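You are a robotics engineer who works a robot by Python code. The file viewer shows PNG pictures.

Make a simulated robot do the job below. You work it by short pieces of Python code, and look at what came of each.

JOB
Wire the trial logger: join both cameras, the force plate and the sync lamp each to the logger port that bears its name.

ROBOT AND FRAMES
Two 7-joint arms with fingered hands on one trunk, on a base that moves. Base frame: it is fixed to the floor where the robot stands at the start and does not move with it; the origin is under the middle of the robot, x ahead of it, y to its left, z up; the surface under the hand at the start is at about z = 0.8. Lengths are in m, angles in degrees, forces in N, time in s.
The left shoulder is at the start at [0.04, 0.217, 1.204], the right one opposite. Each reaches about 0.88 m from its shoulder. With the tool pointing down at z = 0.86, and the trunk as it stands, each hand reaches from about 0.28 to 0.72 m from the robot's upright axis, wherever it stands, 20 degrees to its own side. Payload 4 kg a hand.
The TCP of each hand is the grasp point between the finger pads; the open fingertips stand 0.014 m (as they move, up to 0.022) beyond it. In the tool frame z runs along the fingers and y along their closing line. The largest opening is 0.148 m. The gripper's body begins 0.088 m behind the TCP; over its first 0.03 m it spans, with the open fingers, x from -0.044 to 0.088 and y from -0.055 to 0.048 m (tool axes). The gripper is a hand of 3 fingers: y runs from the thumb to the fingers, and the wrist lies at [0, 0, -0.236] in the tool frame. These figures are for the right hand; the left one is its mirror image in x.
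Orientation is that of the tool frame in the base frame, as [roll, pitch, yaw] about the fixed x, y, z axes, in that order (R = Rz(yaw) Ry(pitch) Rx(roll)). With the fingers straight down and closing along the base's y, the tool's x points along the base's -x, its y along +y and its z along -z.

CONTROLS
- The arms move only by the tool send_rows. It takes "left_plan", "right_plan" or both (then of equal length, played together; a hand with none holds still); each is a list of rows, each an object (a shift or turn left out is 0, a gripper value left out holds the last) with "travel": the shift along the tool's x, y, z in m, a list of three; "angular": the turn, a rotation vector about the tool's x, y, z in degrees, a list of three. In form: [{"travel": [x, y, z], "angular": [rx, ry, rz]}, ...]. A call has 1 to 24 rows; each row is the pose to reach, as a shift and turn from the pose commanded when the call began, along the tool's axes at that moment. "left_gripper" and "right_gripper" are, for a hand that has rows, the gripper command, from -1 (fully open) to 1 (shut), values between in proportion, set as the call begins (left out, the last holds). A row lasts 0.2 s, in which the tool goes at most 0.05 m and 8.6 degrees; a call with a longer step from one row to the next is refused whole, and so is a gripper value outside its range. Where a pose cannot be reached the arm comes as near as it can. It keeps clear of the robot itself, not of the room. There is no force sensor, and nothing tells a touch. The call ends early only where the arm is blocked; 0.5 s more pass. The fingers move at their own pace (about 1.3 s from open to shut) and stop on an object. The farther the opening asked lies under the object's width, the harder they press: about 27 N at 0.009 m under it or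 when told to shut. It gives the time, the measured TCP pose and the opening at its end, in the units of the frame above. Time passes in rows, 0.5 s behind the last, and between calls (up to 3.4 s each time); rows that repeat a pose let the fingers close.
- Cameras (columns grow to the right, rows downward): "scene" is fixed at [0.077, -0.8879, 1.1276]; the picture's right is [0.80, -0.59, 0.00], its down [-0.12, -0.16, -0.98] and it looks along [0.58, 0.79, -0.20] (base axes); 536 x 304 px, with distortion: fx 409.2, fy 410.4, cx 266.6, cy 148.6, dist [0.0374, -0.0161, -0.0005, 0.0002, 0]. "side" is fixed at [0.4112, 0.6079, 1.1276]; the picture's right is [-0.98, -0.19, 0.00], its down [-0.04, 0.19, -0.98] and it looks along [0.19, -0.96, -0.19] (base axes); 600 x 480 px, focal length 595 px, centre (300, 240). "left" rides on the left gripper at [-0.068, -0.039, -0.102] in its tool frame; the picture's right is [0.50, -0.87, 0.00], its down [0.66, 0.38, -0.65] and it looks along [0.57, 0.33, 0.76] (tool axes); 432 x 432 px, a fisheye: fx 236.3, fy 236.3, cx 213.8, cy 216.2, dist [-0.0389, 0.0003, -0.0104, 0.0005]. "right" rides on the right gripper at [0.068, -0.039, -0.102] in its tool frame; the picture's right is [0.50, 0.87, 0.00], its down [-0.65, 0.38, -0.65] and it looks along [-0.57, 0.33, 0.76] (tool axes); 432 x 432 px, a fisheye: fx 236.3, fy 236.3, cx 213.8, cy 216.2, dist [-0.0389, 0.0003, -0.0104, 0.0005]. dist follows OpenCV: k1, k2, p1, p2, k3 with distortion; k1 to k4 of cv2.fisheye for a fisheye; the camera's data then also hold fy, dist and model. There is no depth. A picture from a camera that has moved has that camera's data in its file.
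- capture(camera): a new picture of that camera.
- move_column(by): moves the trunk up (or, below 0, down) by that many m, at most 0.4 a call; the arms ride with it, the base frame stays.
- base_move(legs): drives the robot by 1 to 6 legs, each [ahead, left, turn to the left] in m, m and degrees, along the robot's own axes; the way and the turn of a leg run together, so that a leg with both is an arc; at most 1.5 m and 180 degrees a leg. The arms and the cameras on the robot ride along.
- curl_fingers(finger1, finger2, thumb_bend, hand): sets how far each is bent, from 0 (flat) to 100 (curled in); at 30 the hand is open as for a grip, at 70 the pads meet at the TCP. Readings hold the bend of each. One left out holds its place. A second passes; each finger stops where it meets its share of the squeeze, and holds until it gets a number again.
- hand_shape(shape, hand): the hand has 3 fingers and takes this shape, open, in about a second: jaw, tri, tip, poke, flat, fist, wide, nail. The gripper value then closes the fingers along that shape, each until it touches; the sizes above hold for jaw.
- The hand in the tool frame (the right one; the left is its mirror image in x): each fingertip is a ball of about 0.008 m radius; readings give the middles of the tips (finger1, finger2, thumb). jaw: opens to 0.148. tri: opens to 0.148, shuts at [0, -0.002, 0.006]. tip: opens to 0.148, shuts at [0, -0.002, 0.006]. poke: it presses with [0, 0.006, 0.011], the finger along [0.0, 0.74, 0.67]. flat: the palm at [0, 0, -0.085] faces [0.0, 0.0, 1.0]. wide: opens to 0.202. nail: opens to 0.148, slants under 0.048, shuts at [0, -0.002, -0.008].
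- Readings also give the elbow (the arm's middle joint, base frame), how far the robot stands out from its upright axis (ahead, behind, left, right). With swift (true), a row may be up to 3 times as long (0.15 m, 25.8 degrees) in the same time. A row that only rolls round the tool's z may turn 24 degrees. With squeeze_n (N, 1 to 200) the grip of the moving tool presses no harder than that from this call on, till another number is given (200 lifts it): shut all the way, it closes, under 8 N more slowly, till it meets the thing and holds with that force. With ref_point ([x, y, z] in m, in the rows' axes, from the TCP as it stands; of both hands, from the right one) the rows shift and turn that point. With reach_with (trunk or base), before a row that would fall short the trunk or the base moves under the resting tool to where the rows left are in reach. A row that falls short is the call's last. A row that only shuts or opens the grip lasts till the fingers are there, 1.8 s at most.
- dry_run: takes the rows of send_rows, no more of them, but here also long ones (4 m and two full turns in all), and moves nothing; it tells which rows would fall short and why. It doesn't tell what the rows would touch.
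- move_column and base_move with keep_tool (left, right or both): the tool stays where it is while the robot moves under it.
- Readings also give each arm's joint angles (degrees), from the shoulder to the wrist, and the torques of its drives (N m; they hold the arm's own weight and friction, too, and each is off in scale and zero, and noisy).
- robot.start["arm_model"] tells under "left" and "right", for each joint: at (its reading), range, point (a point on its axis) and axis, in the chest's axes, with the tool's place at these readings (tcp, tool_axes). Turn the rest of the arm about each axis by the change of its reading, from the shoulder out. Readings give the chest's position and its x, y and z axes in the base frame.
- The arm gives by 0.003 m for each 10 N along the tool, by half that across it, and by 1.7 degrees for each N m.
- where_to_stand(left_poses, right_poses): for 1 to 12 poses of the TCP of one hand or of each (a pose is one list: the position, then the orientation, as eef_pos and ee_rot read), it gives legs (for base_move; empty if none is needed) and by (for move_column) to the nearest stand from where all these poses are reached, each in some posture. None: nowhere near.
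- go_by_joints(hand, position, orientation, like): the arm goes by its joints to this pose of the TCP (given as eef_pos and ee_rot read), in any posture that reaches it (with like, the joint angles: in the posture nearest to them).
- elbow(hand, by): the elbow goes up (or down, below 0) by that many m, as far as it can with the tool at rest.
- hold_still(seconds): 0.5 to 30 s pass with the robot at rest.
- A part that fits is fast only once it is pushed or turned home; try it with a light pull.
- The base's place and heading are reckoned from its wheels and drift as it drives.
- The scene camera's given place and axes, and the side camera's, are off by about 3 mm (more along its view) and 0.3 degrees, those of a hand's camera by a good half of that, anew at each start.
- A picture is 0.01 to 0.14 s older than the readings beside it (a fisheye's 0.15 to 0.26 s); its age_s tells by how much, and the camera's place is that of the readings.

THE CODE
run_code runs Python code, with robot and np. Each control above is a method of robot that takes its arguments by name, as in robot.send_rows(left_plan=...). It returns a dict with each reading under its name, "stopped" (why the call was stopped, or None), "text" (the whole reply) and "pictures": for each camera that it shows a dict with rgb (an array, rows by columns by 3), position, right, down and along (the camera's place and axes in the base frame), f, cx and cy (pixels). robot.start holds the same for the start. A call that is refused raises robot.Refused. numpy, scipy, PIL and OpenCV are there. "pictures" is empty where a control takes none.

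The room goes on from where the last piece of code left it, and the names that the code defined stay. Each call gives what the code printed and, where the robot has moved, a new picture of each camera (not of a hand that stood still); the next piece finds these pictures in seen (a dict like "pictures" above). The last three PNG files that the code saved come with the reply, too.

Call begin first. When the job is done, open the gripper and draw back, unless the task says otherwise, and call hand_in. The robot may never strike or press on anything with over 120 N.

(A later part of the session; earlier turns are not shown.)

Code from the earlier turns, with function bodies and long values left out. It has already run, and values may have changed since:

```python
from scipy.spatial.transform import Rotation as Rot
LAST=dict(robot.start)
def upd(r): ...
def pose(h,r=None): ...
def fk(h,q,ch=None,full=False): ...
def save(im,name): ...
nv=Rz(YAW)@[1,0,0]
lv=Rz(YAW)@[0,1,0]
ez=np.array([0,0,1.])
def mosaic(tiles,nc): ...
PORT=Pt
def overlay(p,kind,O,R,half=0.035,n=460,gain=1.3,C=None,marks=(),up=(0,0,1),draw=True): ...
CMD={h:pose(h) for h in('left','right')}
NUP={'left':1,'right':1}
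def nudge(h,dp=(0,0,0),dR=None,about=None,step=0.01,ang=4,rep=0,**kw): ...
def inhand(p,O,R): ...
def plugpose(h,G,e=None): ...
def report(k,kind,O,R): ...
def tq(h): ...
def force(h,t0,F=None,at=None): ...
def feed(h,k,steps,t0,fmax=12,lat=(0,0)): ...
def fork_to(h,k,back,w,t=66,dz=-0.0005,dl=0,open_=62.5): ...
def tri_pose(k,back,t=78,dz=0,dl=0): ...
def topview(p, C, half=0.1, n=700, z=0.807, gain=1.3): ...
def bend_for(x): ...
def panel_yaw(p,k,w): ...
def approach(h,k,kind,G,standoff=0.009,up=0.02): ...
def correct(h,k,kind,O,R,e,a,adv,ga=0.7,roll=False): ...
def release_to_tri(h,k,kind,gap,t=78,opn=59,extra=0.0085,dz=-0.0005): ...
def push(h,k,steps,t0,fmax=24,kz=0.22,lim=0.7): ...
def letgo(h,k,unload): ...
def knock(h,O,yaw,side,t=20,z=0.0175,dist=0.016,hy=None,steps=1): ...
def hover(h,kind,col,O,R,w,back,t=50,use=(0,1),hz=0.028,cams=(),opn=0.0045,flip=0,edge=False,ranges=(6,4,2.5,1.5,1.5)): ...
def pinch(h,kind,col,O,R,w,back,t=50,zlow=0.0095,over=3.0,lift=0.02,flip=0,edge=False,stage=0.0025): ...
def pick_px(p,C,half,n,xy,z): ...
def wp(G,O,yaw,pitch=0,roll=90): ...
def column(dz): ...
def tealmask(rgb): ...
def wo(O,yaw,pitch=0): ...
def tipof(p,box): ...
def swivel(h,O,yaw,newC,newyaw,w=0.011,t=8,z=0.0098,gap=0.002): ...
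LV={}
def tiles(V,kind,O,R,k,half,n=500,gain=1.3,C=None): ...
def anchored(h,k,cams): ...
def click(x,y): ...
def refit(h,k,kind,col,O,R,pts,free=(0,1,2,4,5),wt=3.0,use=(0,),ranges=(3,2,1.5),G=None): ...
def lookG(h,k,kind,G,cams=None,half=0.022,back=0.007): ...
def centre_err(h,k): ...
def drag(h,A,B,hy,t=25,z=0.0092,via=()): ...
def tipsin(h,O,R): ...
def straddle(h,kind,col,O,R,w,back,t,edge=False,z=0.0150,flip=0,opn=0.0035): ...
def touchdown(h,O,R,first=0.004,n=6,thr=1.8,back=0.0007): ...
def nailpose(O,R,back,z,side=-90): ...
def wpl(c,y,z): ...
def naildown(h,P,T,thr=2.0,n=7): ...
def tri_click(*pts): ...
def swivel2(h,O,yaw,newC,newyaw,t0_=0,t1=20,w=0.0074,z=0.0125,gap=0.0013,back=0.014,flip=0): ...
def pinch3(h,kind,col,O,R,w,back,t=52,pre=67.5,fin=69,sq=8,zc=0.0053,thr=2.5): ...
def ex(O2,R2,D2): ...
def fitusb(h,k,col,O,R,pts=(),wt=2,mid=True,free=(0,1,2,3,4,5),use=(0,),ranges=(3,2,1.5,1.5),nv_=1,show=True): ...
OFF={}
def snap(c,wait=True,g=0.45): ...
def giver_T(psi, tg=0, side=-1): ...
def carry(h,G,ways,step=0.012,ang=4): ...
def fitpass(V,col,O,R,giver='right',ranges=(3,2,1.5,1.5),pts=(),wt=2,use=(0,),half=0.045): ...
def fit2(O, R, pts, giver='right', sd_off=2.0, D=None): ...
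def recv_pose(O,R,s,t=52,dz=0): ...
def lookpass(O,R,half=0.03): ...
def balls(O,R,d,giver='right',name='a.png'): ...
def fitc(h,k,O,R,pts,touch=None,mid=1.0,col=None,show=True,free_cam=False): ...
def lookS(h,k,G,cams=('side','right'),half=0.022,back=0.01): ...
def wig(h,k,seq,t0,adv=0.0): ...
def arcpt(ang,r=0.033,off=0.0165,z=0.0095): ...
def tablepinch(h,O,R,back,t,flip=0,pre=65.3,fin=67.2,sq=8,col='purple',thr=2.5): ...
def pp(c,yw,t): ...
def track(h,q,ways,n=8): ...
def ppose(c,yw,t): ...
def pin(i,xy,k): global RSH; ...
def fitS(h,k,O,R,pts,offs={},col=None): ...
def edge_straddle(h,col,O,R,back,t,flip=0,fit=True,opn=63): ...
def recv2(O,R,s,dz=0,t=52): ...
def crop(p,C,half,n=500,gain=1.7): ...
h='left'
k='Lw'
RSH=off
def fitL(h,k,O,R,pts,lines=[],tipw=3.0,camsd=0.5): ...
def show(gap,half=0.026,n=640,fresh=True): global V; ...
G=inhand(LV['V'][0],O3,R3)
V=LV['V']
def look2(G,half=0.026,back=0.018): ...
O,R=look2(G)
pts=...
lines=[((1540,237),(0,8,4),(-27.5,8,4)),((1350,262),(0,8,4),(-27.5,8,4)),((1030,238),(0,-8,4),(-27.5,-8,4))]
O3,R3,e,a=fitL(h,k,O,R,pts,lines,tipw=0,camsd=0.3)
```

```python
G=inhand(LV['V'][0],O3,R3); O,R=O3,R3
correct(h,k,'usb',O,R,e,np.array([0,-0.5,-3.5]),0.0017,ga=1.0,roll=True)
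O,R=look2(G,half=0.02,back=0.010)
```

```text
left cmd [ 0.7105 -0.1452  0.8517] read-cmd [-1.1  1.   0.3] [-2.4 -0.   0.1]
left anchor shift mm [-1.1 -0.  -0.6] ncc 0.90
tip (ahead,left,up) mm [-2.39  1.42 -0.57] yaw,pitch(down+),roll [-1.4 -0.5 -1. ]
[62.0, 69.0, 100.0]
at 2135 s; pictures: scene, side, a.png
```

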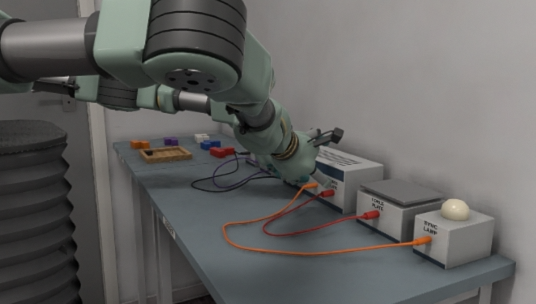

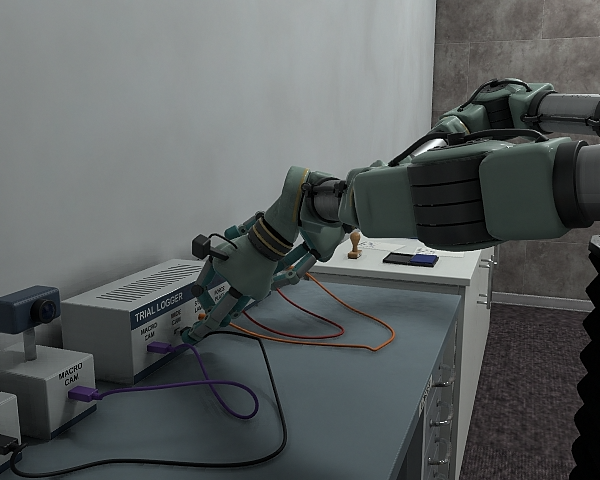

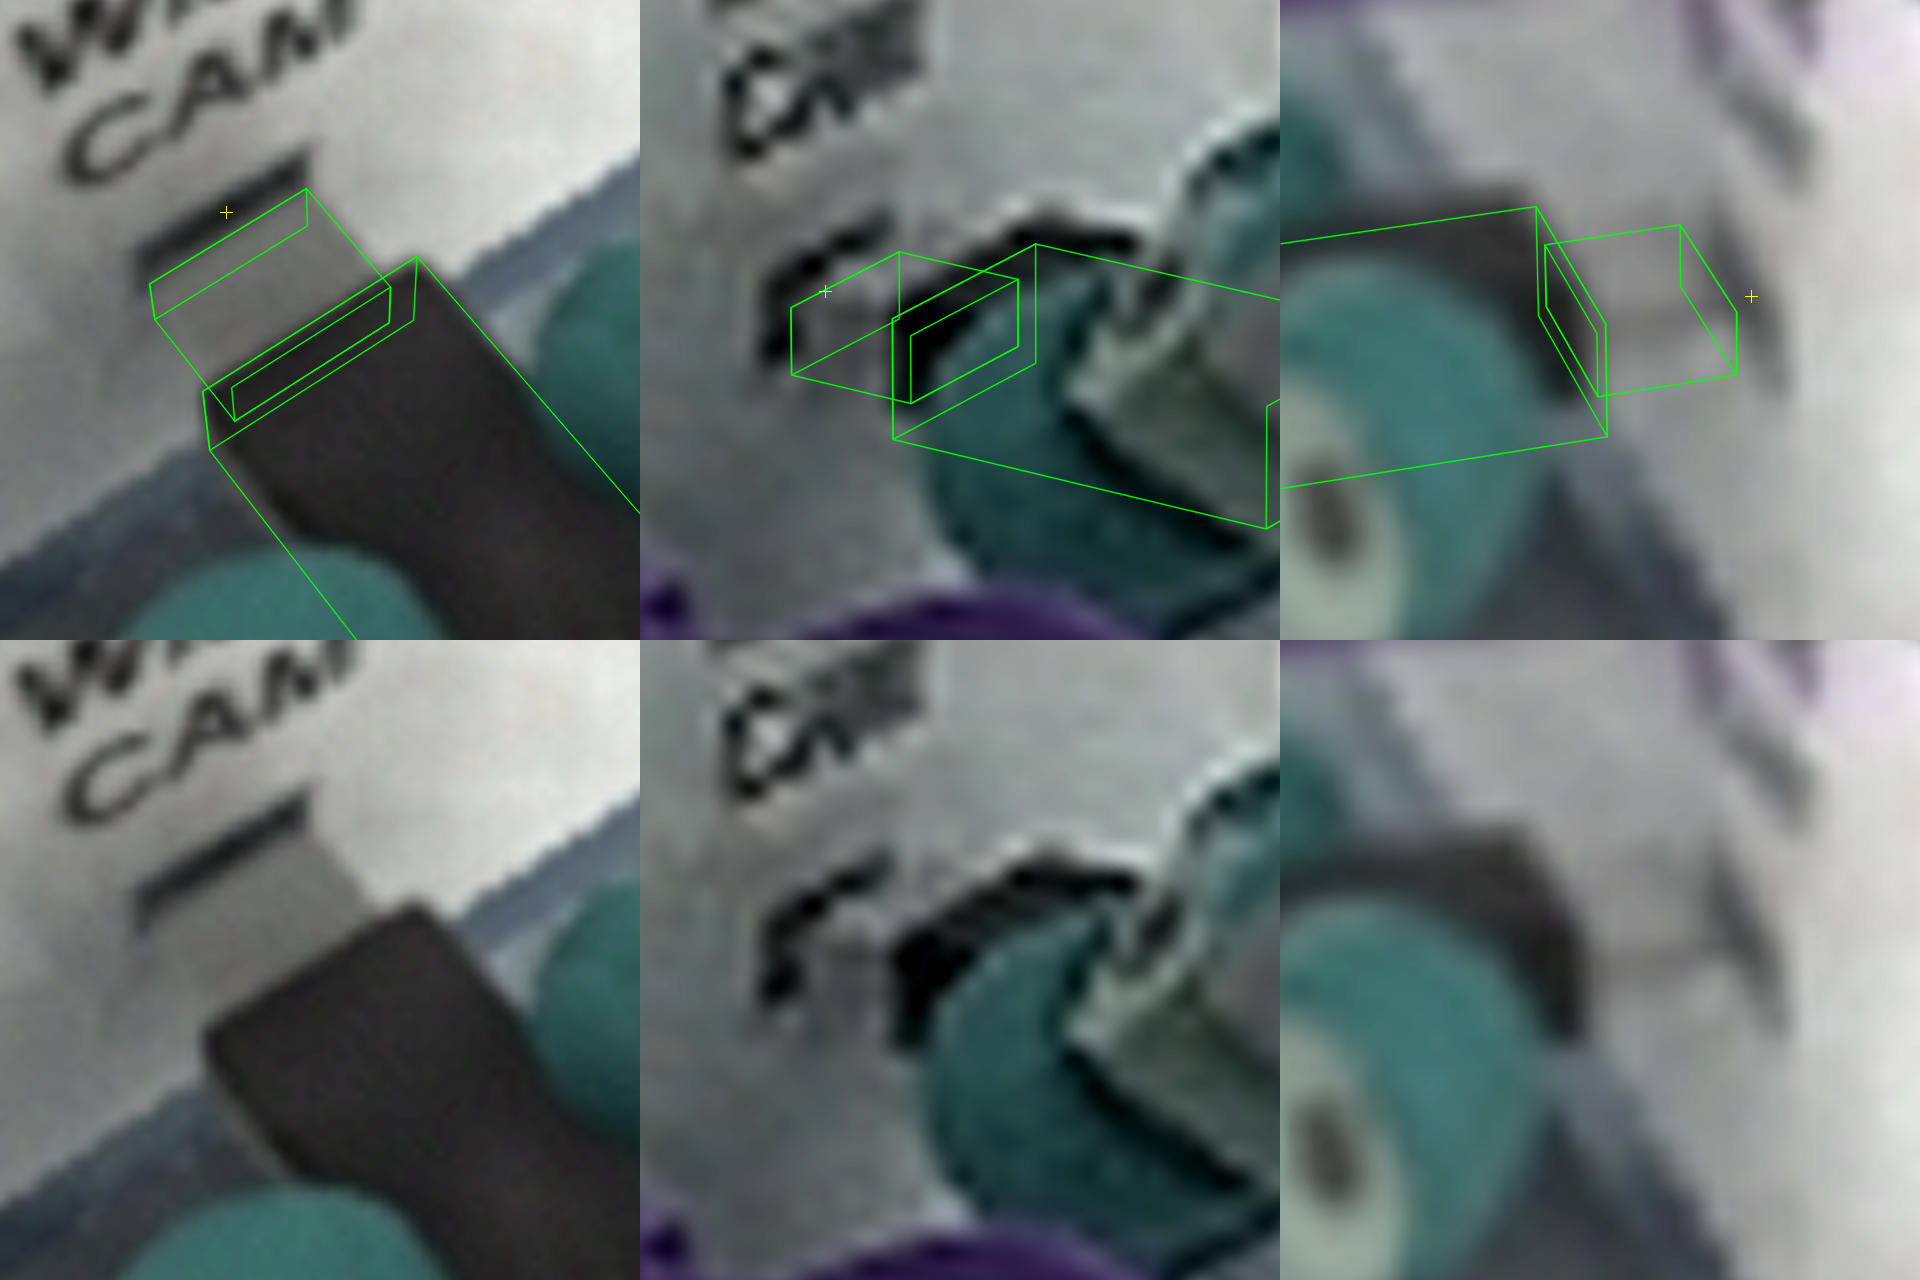

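```python
print(LAST['left_joint angles'],LAST['right_joint angles'],LAST['left_elbow'],LAST['right_elbow'])
for hh in ('left','right'):
    P,T=pose(hh); print(hh,P,'wrist',P-0.236*T[:,2],'palm',P-0.1*T[:,2],'cam',P+T@OFF[hh][0])
print({kk:v for kk,v in LAST.items() if not (kk.startswith('left_') or kk.startswith('right_') or kk=='text')})
```

```text
[79.7, -21.8, -89.9, 32.4, 63.7, -76.8, -98.8] [101.5, 55.6, -125.7, 103.7, 25.2, -26.7, -88.6] [0.362, 0.0554, 1.0655] [0.2639, -0.5037, 1.1514]
left [ 0.709  -0.1441  0.852 ] wrist [ 0.5519 -0.1567  1.0277] palm [ 0.6424 -0.1494  0.9264] cam [ 0.6735 -0.087   0.962 ]
right [ 0.6525 -0.2793  0.8978] wrist [ 0.4643 -0.3488  1.0222] palm [ 0.5728 -0.3087  0.9505] cam [ 0.6134 -0.3664  0.9845]
{'stopped': None, 'time': 2134.5, 'trunk travel left (down, up)': [-0.291, 0.214], 'robot x, y, heading': [-0.0003, -0.0007, -0.1], 'stands out': [0.721, 0.276, 0.286, 0.586], 'chest position': [0.0071, -0.0024, 1.1231], 'chest axes': [[1.0, 0.0, -0.0049], [0.0, 1.0, 0.0025], [0.0049, -0.0025, 1.0]], 'pictures': {'scene': {'position': array([ 0.077 , -0.8879,  1.1276]), 'right': array([ 0.8038, -0.5949,  0.    ]), 'down': array([-0.1218, -0.1645, -0.9788]), 'along': array([ 0.5823,  0.7868, -0.2047]), 'f': 409.2, 'cx': 266.6, 'cy': 148.6, 'fy': 410.4, 'dist': array([ 0.0374, -0.0161, -0.0005,  0.0002,  0.    ]), 'model': 'radial', 'age_s': 0.018, 'rgb': array([[[ 57,  62,  56],
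        [ 59,  65,  59],
        [ 62,  66,  60],
        ...,
        [170, 165, 163],
        [170, 165, 163],
        [169, 165, 163]],

       [[ 64,  67,  61],
        [ 67,  71,  64],
        [ 65,  69,  62],
        ...,
        [170, 166, 164],
        [170, 166, 164],
        [171, 166, 164]],

       [[ 59,  62,  56],
        [ 57,  61,  55],
        [ 53,  58,  51],
        ...,
        [169, 165, 164],
        [170, 165, 164],
        [170, 166, 164]],

       ...,

       [[ 45,  43,  44],
        [ 44,  44,  43],
        [ 43,  43,  42],
        ...,
        [153, 148, 148],
        [153, 149, 149],
        [153, 150, 148]],

       [[ 43,  41,  41],
        [ 41,  40,  39],
        [ 43,  42,  41],
        ...,
        [153, 148, 149],
        [153, 149, 148],
        [153, 150, 148]],

       [[ 43,  41,  40],
        [ 42,  41,  40],
        [ 43,  41,  41],
        ...,
        [153, 149, 149],
        [153, 149, 149],
        [155, 149, 149]]], shape=(304, 536, 3), dtype=uint8)}, 'right': {'position': array([ 0.3816, -0.3061,  1.2489]), 'right': array([-0.5006,  0.8657,  0.0015]), 'down': array([0.6561, 0.3783, 0.6531]), 'along': array([ 0.5648,  0.3279, -0.7573]), 'f': 236.3, 'cx': 213.8, 'cy': 216.2, 'fy': 236.3, 'dist': array([-0.0389,  0.0003, -0.0104,  0.0005]), 'model': 'fisheye', 'age_s': 0.202, 'rgb': array([[[0, 1, 0],
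        [0, 0, 0],
        [0, 0, 0],
        ...,
        [0, 0, 0],
        [0, 0, 0],
        [0, 0, 0]],

       [[0, 0, 0],
        [0, 0, 0],
        [0, 1, 1],
        ...,
        [0, 0, 0],
        [0, 1, 1],
        [0, 0, 0]],

       [[0, 0, 0],
        [0, 0, 0],
        [0, 0, 0],
        ...,
        [0, 0, 0],
        [0, 1, 1],
        [0, 0, 0]],

       ...,

       [[0, 0, 0],
        [0, 0, 0],
        [2, 2, 2],
        ...,
        [0, 0, 0],
        [0, 0, 0],
        [0, 0, 0]],

       [[0, 0, 0],
        [0, 1, 0],
        [0, 0, 0],
        ...,
        [0, 0, 1],
        [0, 0, 1],
        [0, 0, 1]],

       [[1, 0, 0],
        [0, 0, 0],
        [1, 1, 0],
        ...,
        [0, 0, 0],
        [0, 0, 0],
        [0, 0, 0]]], shape=(432, 432, 3), dtype=uint8)}, 'left': {'position': array([0.5157, 0.02  , 1.2526]), 'right': array([-0.4996, -0.8663, -0.0008]), 'down': array([-0.6547,  0.3771,  0.655 ]), 'along': array([-0.5672,  0.3279, -0.7555]), 'f': 236.3, 'cx': 213.8, 'cy': 216.2, 'fy': 236.3, 'dist': array([-0.0389,  0.0003, -0.0104,  0.0005]), 'model': 'fisheye', 'age_s': 0.169, 'rgb': array([[[0, 1, 0],
        [0, 0, 0],
        [0, 0, 0],
        ...,
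        [2, 3, 0],
        [0, 0, 0],
        [1, 0, 0]],

       [[1, 1, 0],
        [0, 0, 0],
        [0, 0, 0],
        ...,
        [0, 0, 0],
        [1, 1, 0],
        [0, 0, 0]],

       [[0, 0, 0],
        [0, 0, 0],
        [0, 0, 0],
        ...,
        [0, 0, 0],
        [0, 0, 0],
        [0, 0, 0]],

       ...,

       [[0, 0, 0],
        [0, 0, 0],
        [0, 0, 0],
        ...,
        [0, 0, 0],
        [1, 1, 1],
        [0, 0, 0]],

       [[0, 0, 0],
        [0, 0, 0],
        [0, 0, 1],
        ...,
        [1, 1, 1],
        [0, 0, 0],
        [0, 0, 0]],

       [[0, 1, 0],
        [1, 1, 0],
        [0, 0, 0],
        ...,
        [0, 0, 0],
        [0, 0, 1],
        [0, 0, 0]]], shape=(432, 432, 3), dtype=uint8)}, 'side': {'position': array([0.4112, 0.6079, 1.1276]), 'right': array([-0.9812, -0.1931,  0.    ]), 'down': array([-0.0367,  0.1866, -0.9817]), 'along': array([ 0.1896, -0.9633, -0.1902]), 'f': 595.3, 'cx': 300.0, 'cy': 240.0, 'age_s': 0.03, 'rgb': array([[[132, 137, 137],
        [133, 137, 137],
        [133, 137, 137],
        ...,
        [136, 130, 125],
        [129, 123, 118],
        [124, 119, 113]],

       [[132, 136, 136],
        [132, 137, 136],
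        [134, 139, 138],
        ...,
        [123, 117, 112],
        [123, 118, 113],
        [125, 121, 115]],

       [[133, 137, 136],
        [133, 138, 137],
        [133, 137, 137],
        ...,
        [122, 117, 112],
        [126, 122, 116],
        [131, 128, 121]],

       ...,

       [[ 43,  51,  55],
        [ 43,  51,  54],
        [ 44,  51,  54],
        ...,
        [ 25,  27,  28],
        [ 28,  30,  30],
        [ 33,  35,  36]],

       [[ 43,  52,  55],
        [ 45,  53,  56],
        [ 45,  53,  55],
        ...,
        [ 26,  28,  28],
        [ 25,  27,  27],
        [ 36,  38,  39]],

       [[ 47,  56,  57],
        [ 46,  54,  55],
        [ 45,  52,  54],
        ...,
        [ 27,  29,  29],
        [ 25,  27,  28],
        [ 23,  26,  26]]], shape=(480, 600, 3), dtype=uint8)}}, 'arm_model': {'left': {'at': [114.78, 21.6, -90.35, 98.51, -105.19, 116.85, -51.18], 'range': [[-66.0, 170.0], [-23.0, 147.0], [-147.0, 147.0], [2.0, 144.0], [-164.0, 164.0], [-164.0, 164.0], [-172.0, 172.0]], 'point': [[0.0346, 0.1476, 0.0008], [0.0346, 0.2177, 0.0008], [0.1269, 0.2581, 0.0438], [0.3524, 0.3244, 0.1489], [0.3974, 0.2446, 0.1693], [0.4367, 0.0607, 0.1866], [0.4371, 0.0606, 0.1316]], 'axis': [[0.0, -1.0, 0.001], [-0.4231, 0.0009, 0.9061], [-0.8424, -0.3685, -0.393], [0.4211, 0.0048, -0.907], [-0.2078, 0.9739, -0.0913], [0.5383, 0.6757, 0.5037], [-0.008, 0.0012, 1.0]], 'slides': [False, False, False, False, False, False, False], 'tcp': [0.4385, 0.0604, -0.0491], 'tool_axes': [[-1.0, -0.0007, -0.008], [-0.0007, 1.0, -0.0012], [0.008, -0.0012, -1.0]]}, 'right': {'at': [113.69, 49.81, -89.12, 104.91, -117.69, 130.94, 100.05], 'range': [[-66.0, 170.0], [-23.0, 147.0], [-147.0, 147.0], [2.0, 144.0], [-164.0, 164.0], [-164.0, 164.0], [-172.0, 172.0]], 'point':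 [[0.0346, -0.1452, 0.0011], [0.0346, -0.2154, 0.0012], [0.0992, -0.2991, 0.03], [0.2708, -0.4749, 0.1069], [0.3392, -0.4192, 0.1388], [0.4368, -0.2642, 0.185], [0.4373, -0.2642, 0.13]], 'axis': [[0.0, -1.0, 0.001], [0.406, -0.0009, -0.9139], [0.5897, -0.7637, 0.2627], [-0.4166, -0.009, 0.9091], [0.5168, 0.8203, 0.2449], [-0.1474, 0.8524, -0.5017], [0.0079, -0.0004, -1.0]], 'slides': [False, False, False, False, False, False, False], 'tcp': [0.4387, -0.2643, -0.0506], 'tool_axes': [[-1.0, -0.0002, -0.0079], [-0.0002, 1.0, -0.0004], [0.0079, -0.0004, -1.0]]}}, "left joints allow a turn about the tool's z of": [70.0, -270.0], 'taken': '', "right joints allow a turn about the tool's z of": [360.0, -120.0], 'right hand out of reach, approached as far as the arm can': 'row 1', 'left hand out of reach, approached as far as the arm can': 'row 1'}
at 2135 s; pictures: none, as the robot has not moved
```

```python
CMD[h]=pose(h); NUP[h]=1
nudge(h,-nv*0.016+lv*0.002,step=0.004)
print(LAST['left_joint angles'])
pl0,pr0=pose('left'),pose('right')
r=upd(robot.base_move(legs=[[0,0,-7]],keep_tool='both')); print(r['text'][:1500])
for hh,p0 in (('left',pl0),('right',pr0)):
    P,T=pose(hh); print(hh,np.round((P-p0[0])*1000,1),np.round(Rot.from_matrix(T@p0[1].T).as_rotvec(degrees=True),2)); CMD[hh]=(P,T); NUP[hh]=1
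```

```text
left cmd [ 0.6925 -0.1395  0.8531] read-cmd [-2.2 -0.2  2.3] [-0.  -0.  -0.1]
[79.4, -16.9, -90.0, 45.0, 64.0, -83.9, -90.6]
time: 2138.1
left_eef_pos: [0.6919, -0.1381, 0.8525]
left_ee_rot: [-138.5, 7.3, -93.7]
left_grip_width: 0.0393
left_shape: fingers
left_bend: [62.0, 69.0, 100.0]
left_fingertips: [[-0.0176, 0.0088, 0.0087], [0.0088, 0.0071, 0.004], [0.0003, 0.0291, -0.0378]]
left_joint angles: [79.1, -5.6, -88.8, 57.8, 65.2, -92.0, -82.0]
left_joint torques: [17.52, -3.54, 6.98, 1.41, -0.66, -0.18, -0.04]
left_elbow: [0.4101, 0.1033, 1.0577]
right_eef_pos: [0.653, -0.2787, 0.8982]
right_ee_rot: [-121.8, 0.0, -69.7]
right_grip_width: 0.0698
right_shape: fingers
right_bend: [61.0, 61.0, 39.0]
right_fingertips: [[0.0213, 0.0115, 0.0057], [-0.0216, 0.0116, 0.0059], [-0.0003, -0.0704, 0.006]]
right_joint angles: [100.0, 44.8, -124.6, 97.5, 25.7, -22.9, -88.9]
right_joint torques: [18.25, -1.78, 7.13, -1.05, -0.32, 0.01, -0.01]
right_elbow: [0.2591, -0.4894, 1.1539]
trunk travel left (down, up): [-0.294, 0.212]
robot x, y, heading: [-0.0036, 0.0007, -6.9]
stands out: [0.732, 0.276, 0.276, 0.538]
chest position: [0.0072, -0.0022, 1.1231]
chest axes: [[0.9928, -0.1196, -0.0052], [0.1196, 0.9928, 0.0018], [0.005, -0.0024, 1.0]]
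left [ 0.5  1.5 -1.8] [ 0.19 -0.11 -0.21]
right [0.5 0.6 0.4] [-0.09 -0.03  0.1 ]
at 2138 s; pictures: scene, left, side
```

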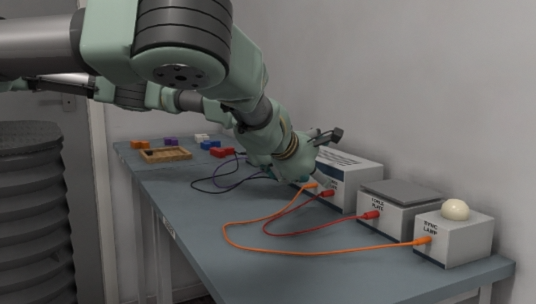

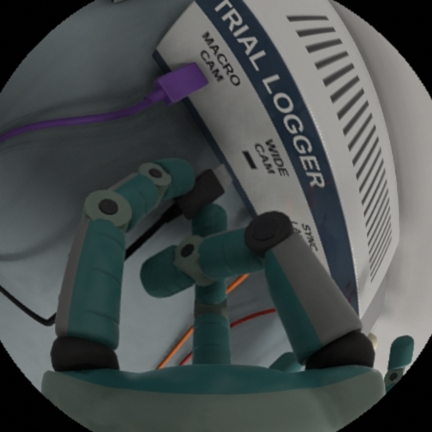

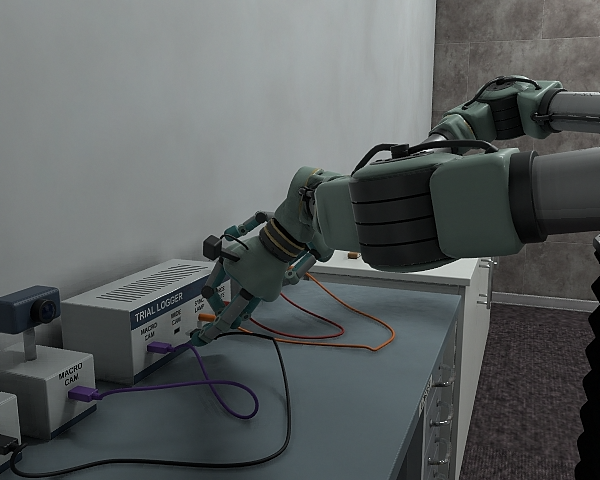

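```python
print(fk(h,LAST[h+'_joint angles'])[0],pose(h)[0])
nudge(h,nv*0.003,step=0.002); nudge(h,nv*0.003,step=0.002)
O,R=look2(G,half=0.03,back=0.022)
```

```text
[ 0.6894 -0.1362  0.8572] [ 0.6919 -0.1381  0.8525]
left cmd [ 0.6963 -0.1389  0.8533] read-cmd [ 2.8 -0.5  1.6] [0. 0. 0.]
left cmd [ 0.6994 -0.1395  0.8534] read-cmd [ 0.4 -0.4  0.2] [-0.  -0.   0.1]
left anchor shift mm [-1.1 -0.7 -0.3] ncc 0.91
tip (ahead,left,up) mm [-13.52   3.95   1.4 ] yaw,pitch(down+),roll [-1.6 -0.9 -2.4]
[62.0, 69.0, 100.0]
at 2141 s; pictures: scene, left, side, a.png
```

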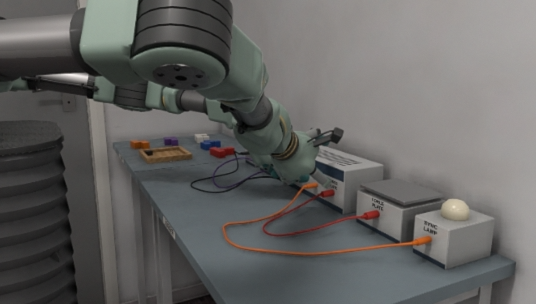

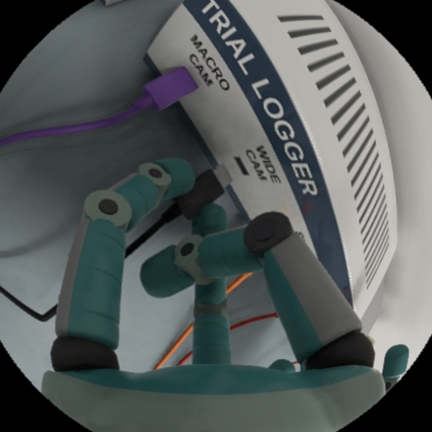

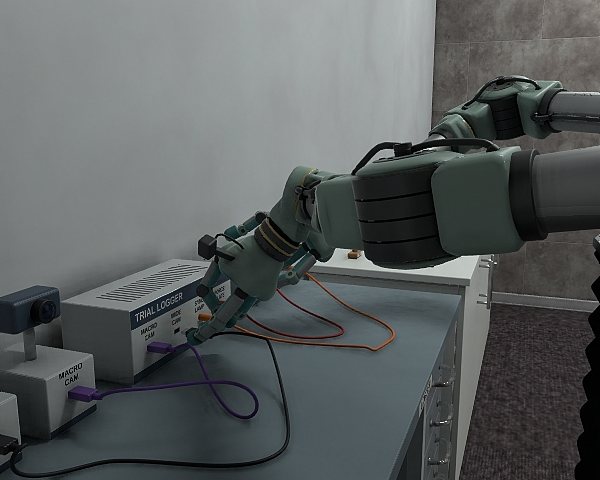

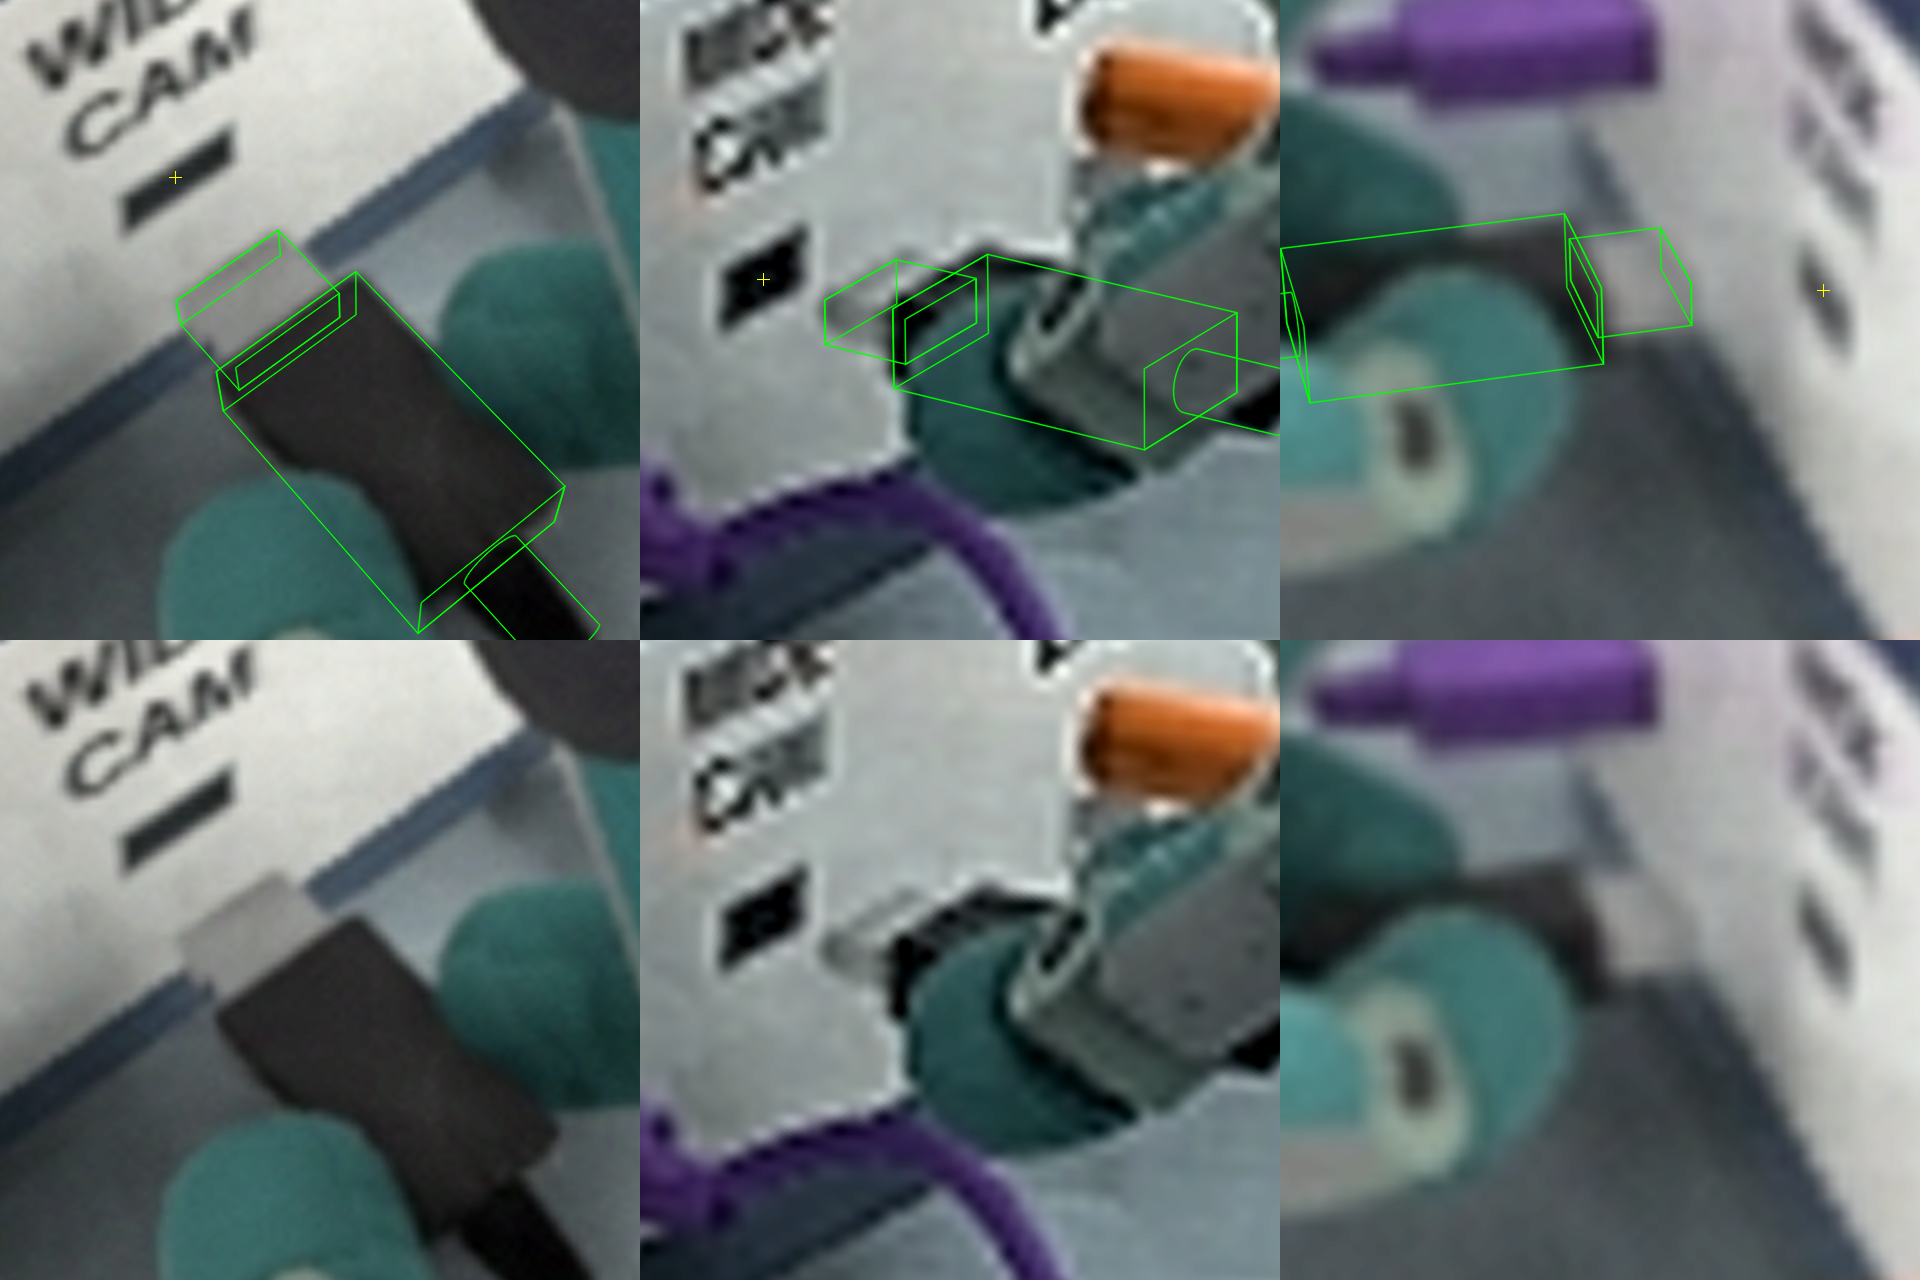

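```python
i,off=pin(2,(1826,303),k); RSH=RSH+off; print(off*1000)
pts=[((215,375),(0,8,4)),((355,272),(0,-8,4)),((560,492),(-27.5,-8,4)),((420,600),(-27.5,8,4)),((180,300),(9,6,2.2)),((277,232),(9,-6,2.2)),
((888,303),(0,8,4)),((990,243),(0,-8,4)),((892,380),(0,8,-4)),
((1570,222),(0,8,4)),((1608,295),(0,-8,4)),((1608,365),(0,-8,-4))]
G,O,R,e,a=fitS(h,k,O,R,pts,offs={2:off})
correct(h,k,'usb',O,R,e,np.array([a[0]+1.5,a[1],a[2]]),-e[0]-0.004,ga=0.8,roll=True)
O,R=look2(G,half=0.02,back=0.011)
```

```text
[-0.011   0.6883  1.0341]
res px [ 0.7 -0.   0.  -0.   0.4  0.5 -0.7 -0.3  0.1 -0.9  0.3  0.1  0.3  0.1 -0.1  0.6  0.1  0.3 -0.1  0.4  0.1  0.5  0.6  0.4] pinch in plug [-14.6  -0.1   2.3] sd [0.2 0.2 0.3 1.9 1.7 0.6]
tip (ahead,left,up) mm [-13.67   4.16   1.82] yaw,pitch(down+),roll [-1.9 -1.1 -2.1]
left cmd [ 0.7083 -0.1457  0.8517] read-cmd [ 0.2 -1.7 -0.3] [-0.1 -0.  -0.1]
left anchor shift mm [-0.9 -0.5 -0.2] ncc 0.91
tip (ahead,left,up) mm [-3.75 -0.36 -0.07] yaw,pitch(down+),roll [-1.6 -0.2 -0.4]
[62.0, 69.0, 100.0]
at 2142 s; pictures: scene, left, side, a.png
```

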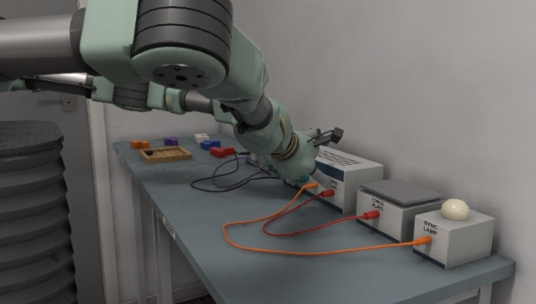

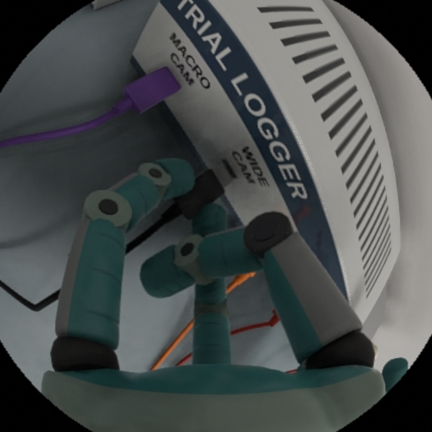

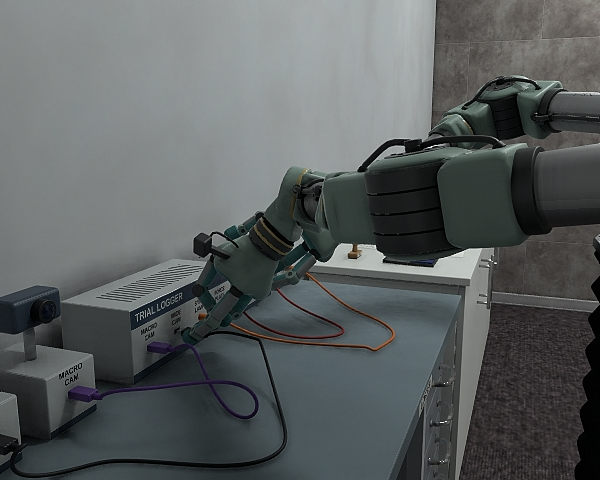

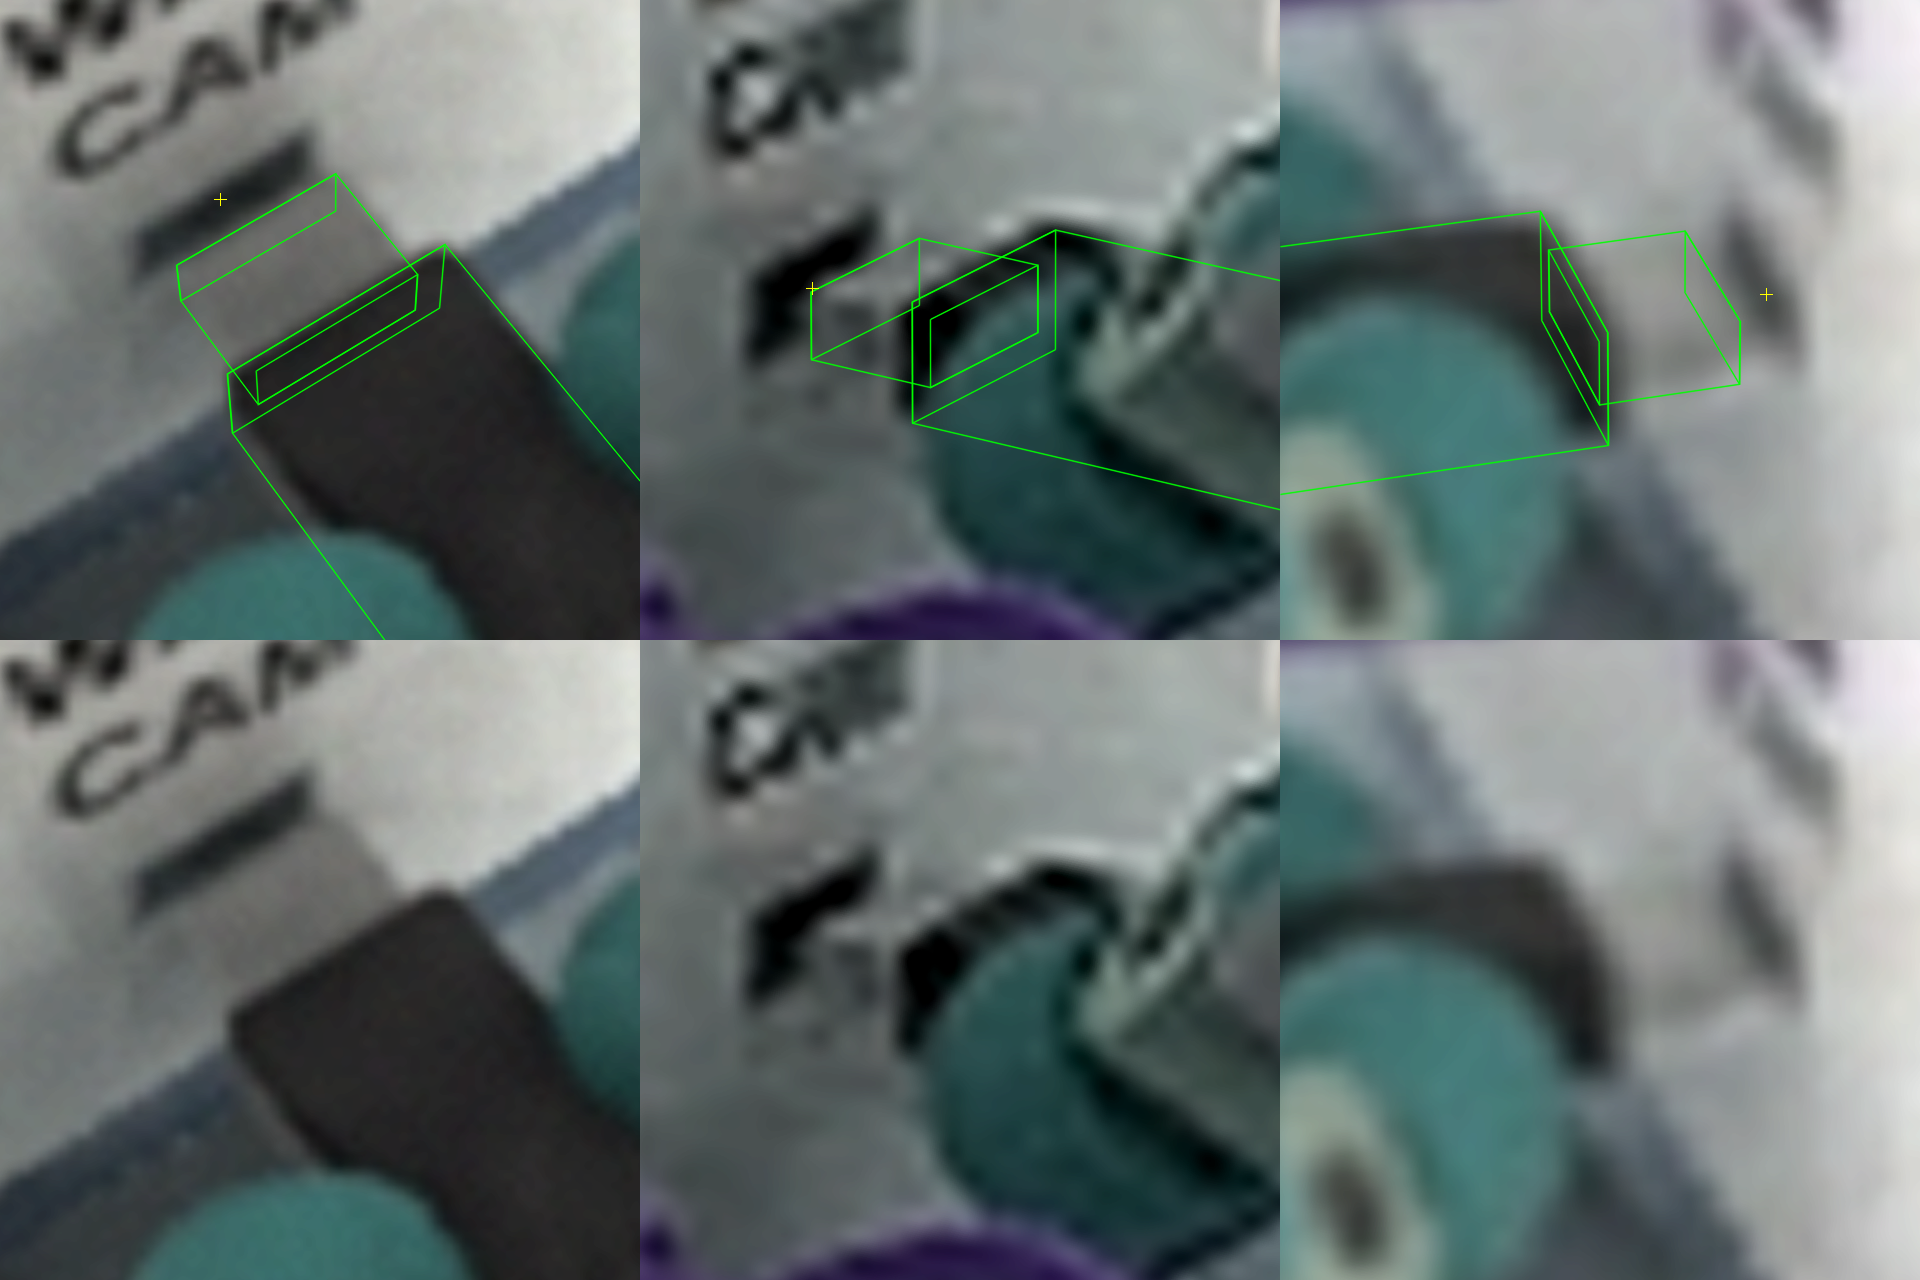

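```python
t0=tq(h)
feed(h,k,[1.2,1.2],t0,3,lat=(0.2,0))
O,R=look2(G,half=0.016,back=0.007)
```

```text
fed 1.2 F [-0.   0.3 -0.2] read-cmd [ 0.7 -1.8 -0.2] [62.0, 69.0, 100.0]
fed 2.4 F [-0.6  0.7 -0.7] read-cmd [ 0.2  1.3 -1. ] [62.0, 69.0, 100.0]
left anchor shift mm [-0.6 -0.3 -0.2] ncc 0.90
tip (ahead,left,up) mm [-1.24  1.17 -0.2 ] yaw,pitch(down+),roll [-1.6 -0.3 -0.4]
[62.0, 69.0, 100.0]
at 2144 s; pictures: scene, left, side, a.png
```

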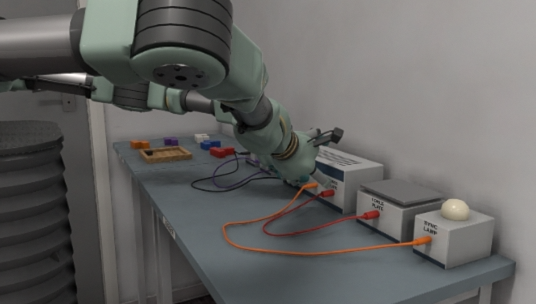

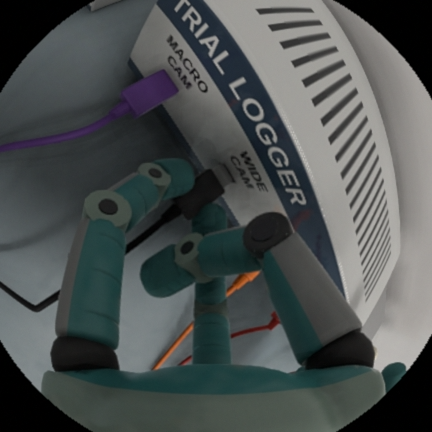

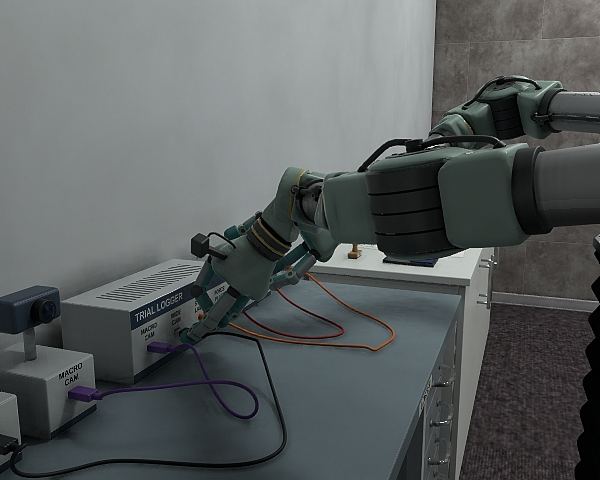

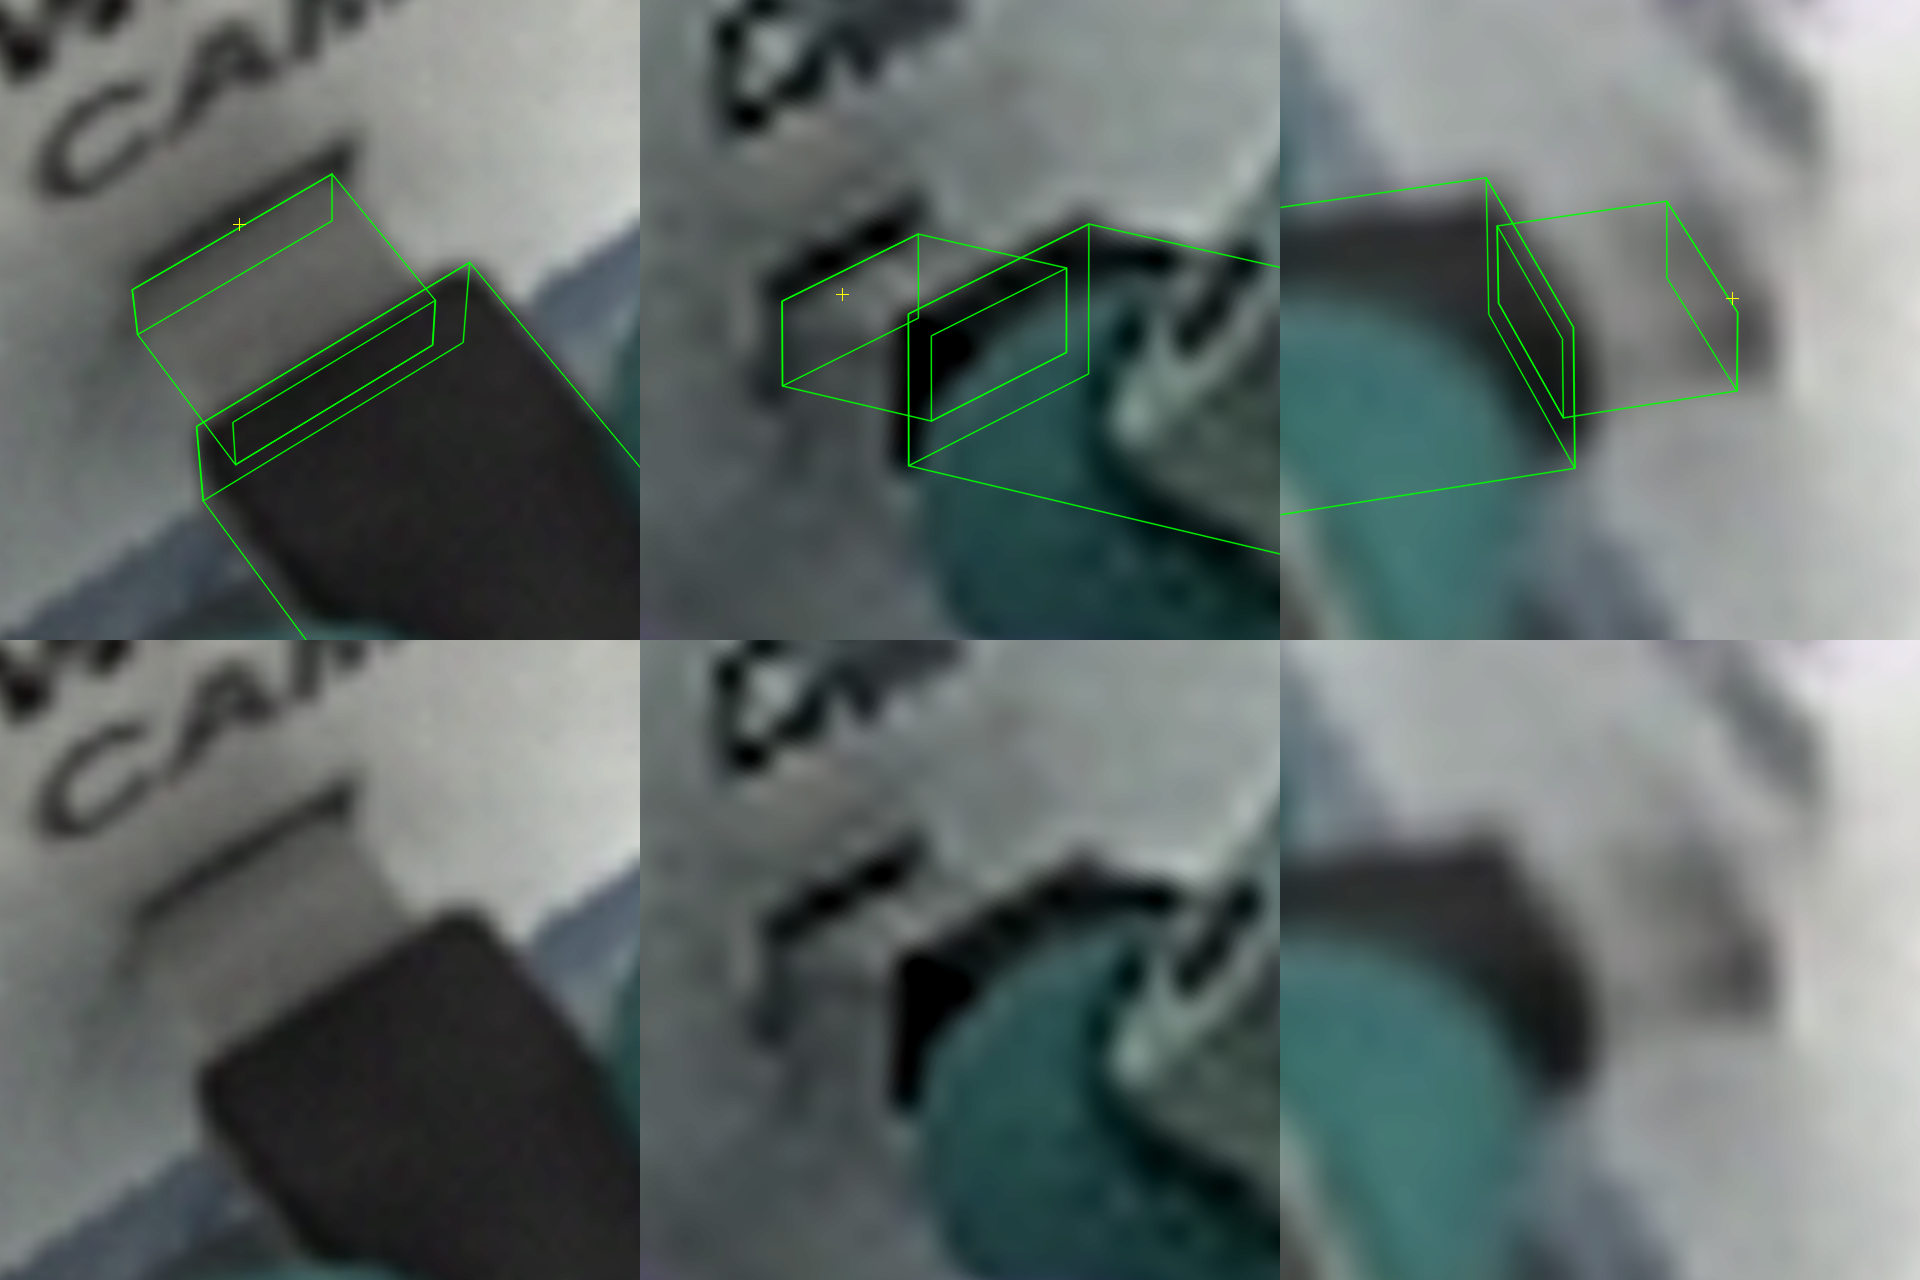

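```python
feed(h,k,[0.0],t0,3,lat=(-0.5,0.1))
O,R=look2(G,half=0.016,back=0.007)
```

```text
fed 0.0 F [-0.2  0.2 -0.3] read-cmd [ 0.3  1.7 -0.8] [62.0, 69.0, 100.0]
left anchor shift mm [-0.5  0.1 -0.3] ncc 0.90
tip (ahead,left,up) mm [-1.16  1.17 -0.3 ] yaw,pitch(down+),roll [-1.6 -0.2 -0.4]
[62.0, 69.0, 100.0]
at 2145 s; pictures: scene, side, a.png
```

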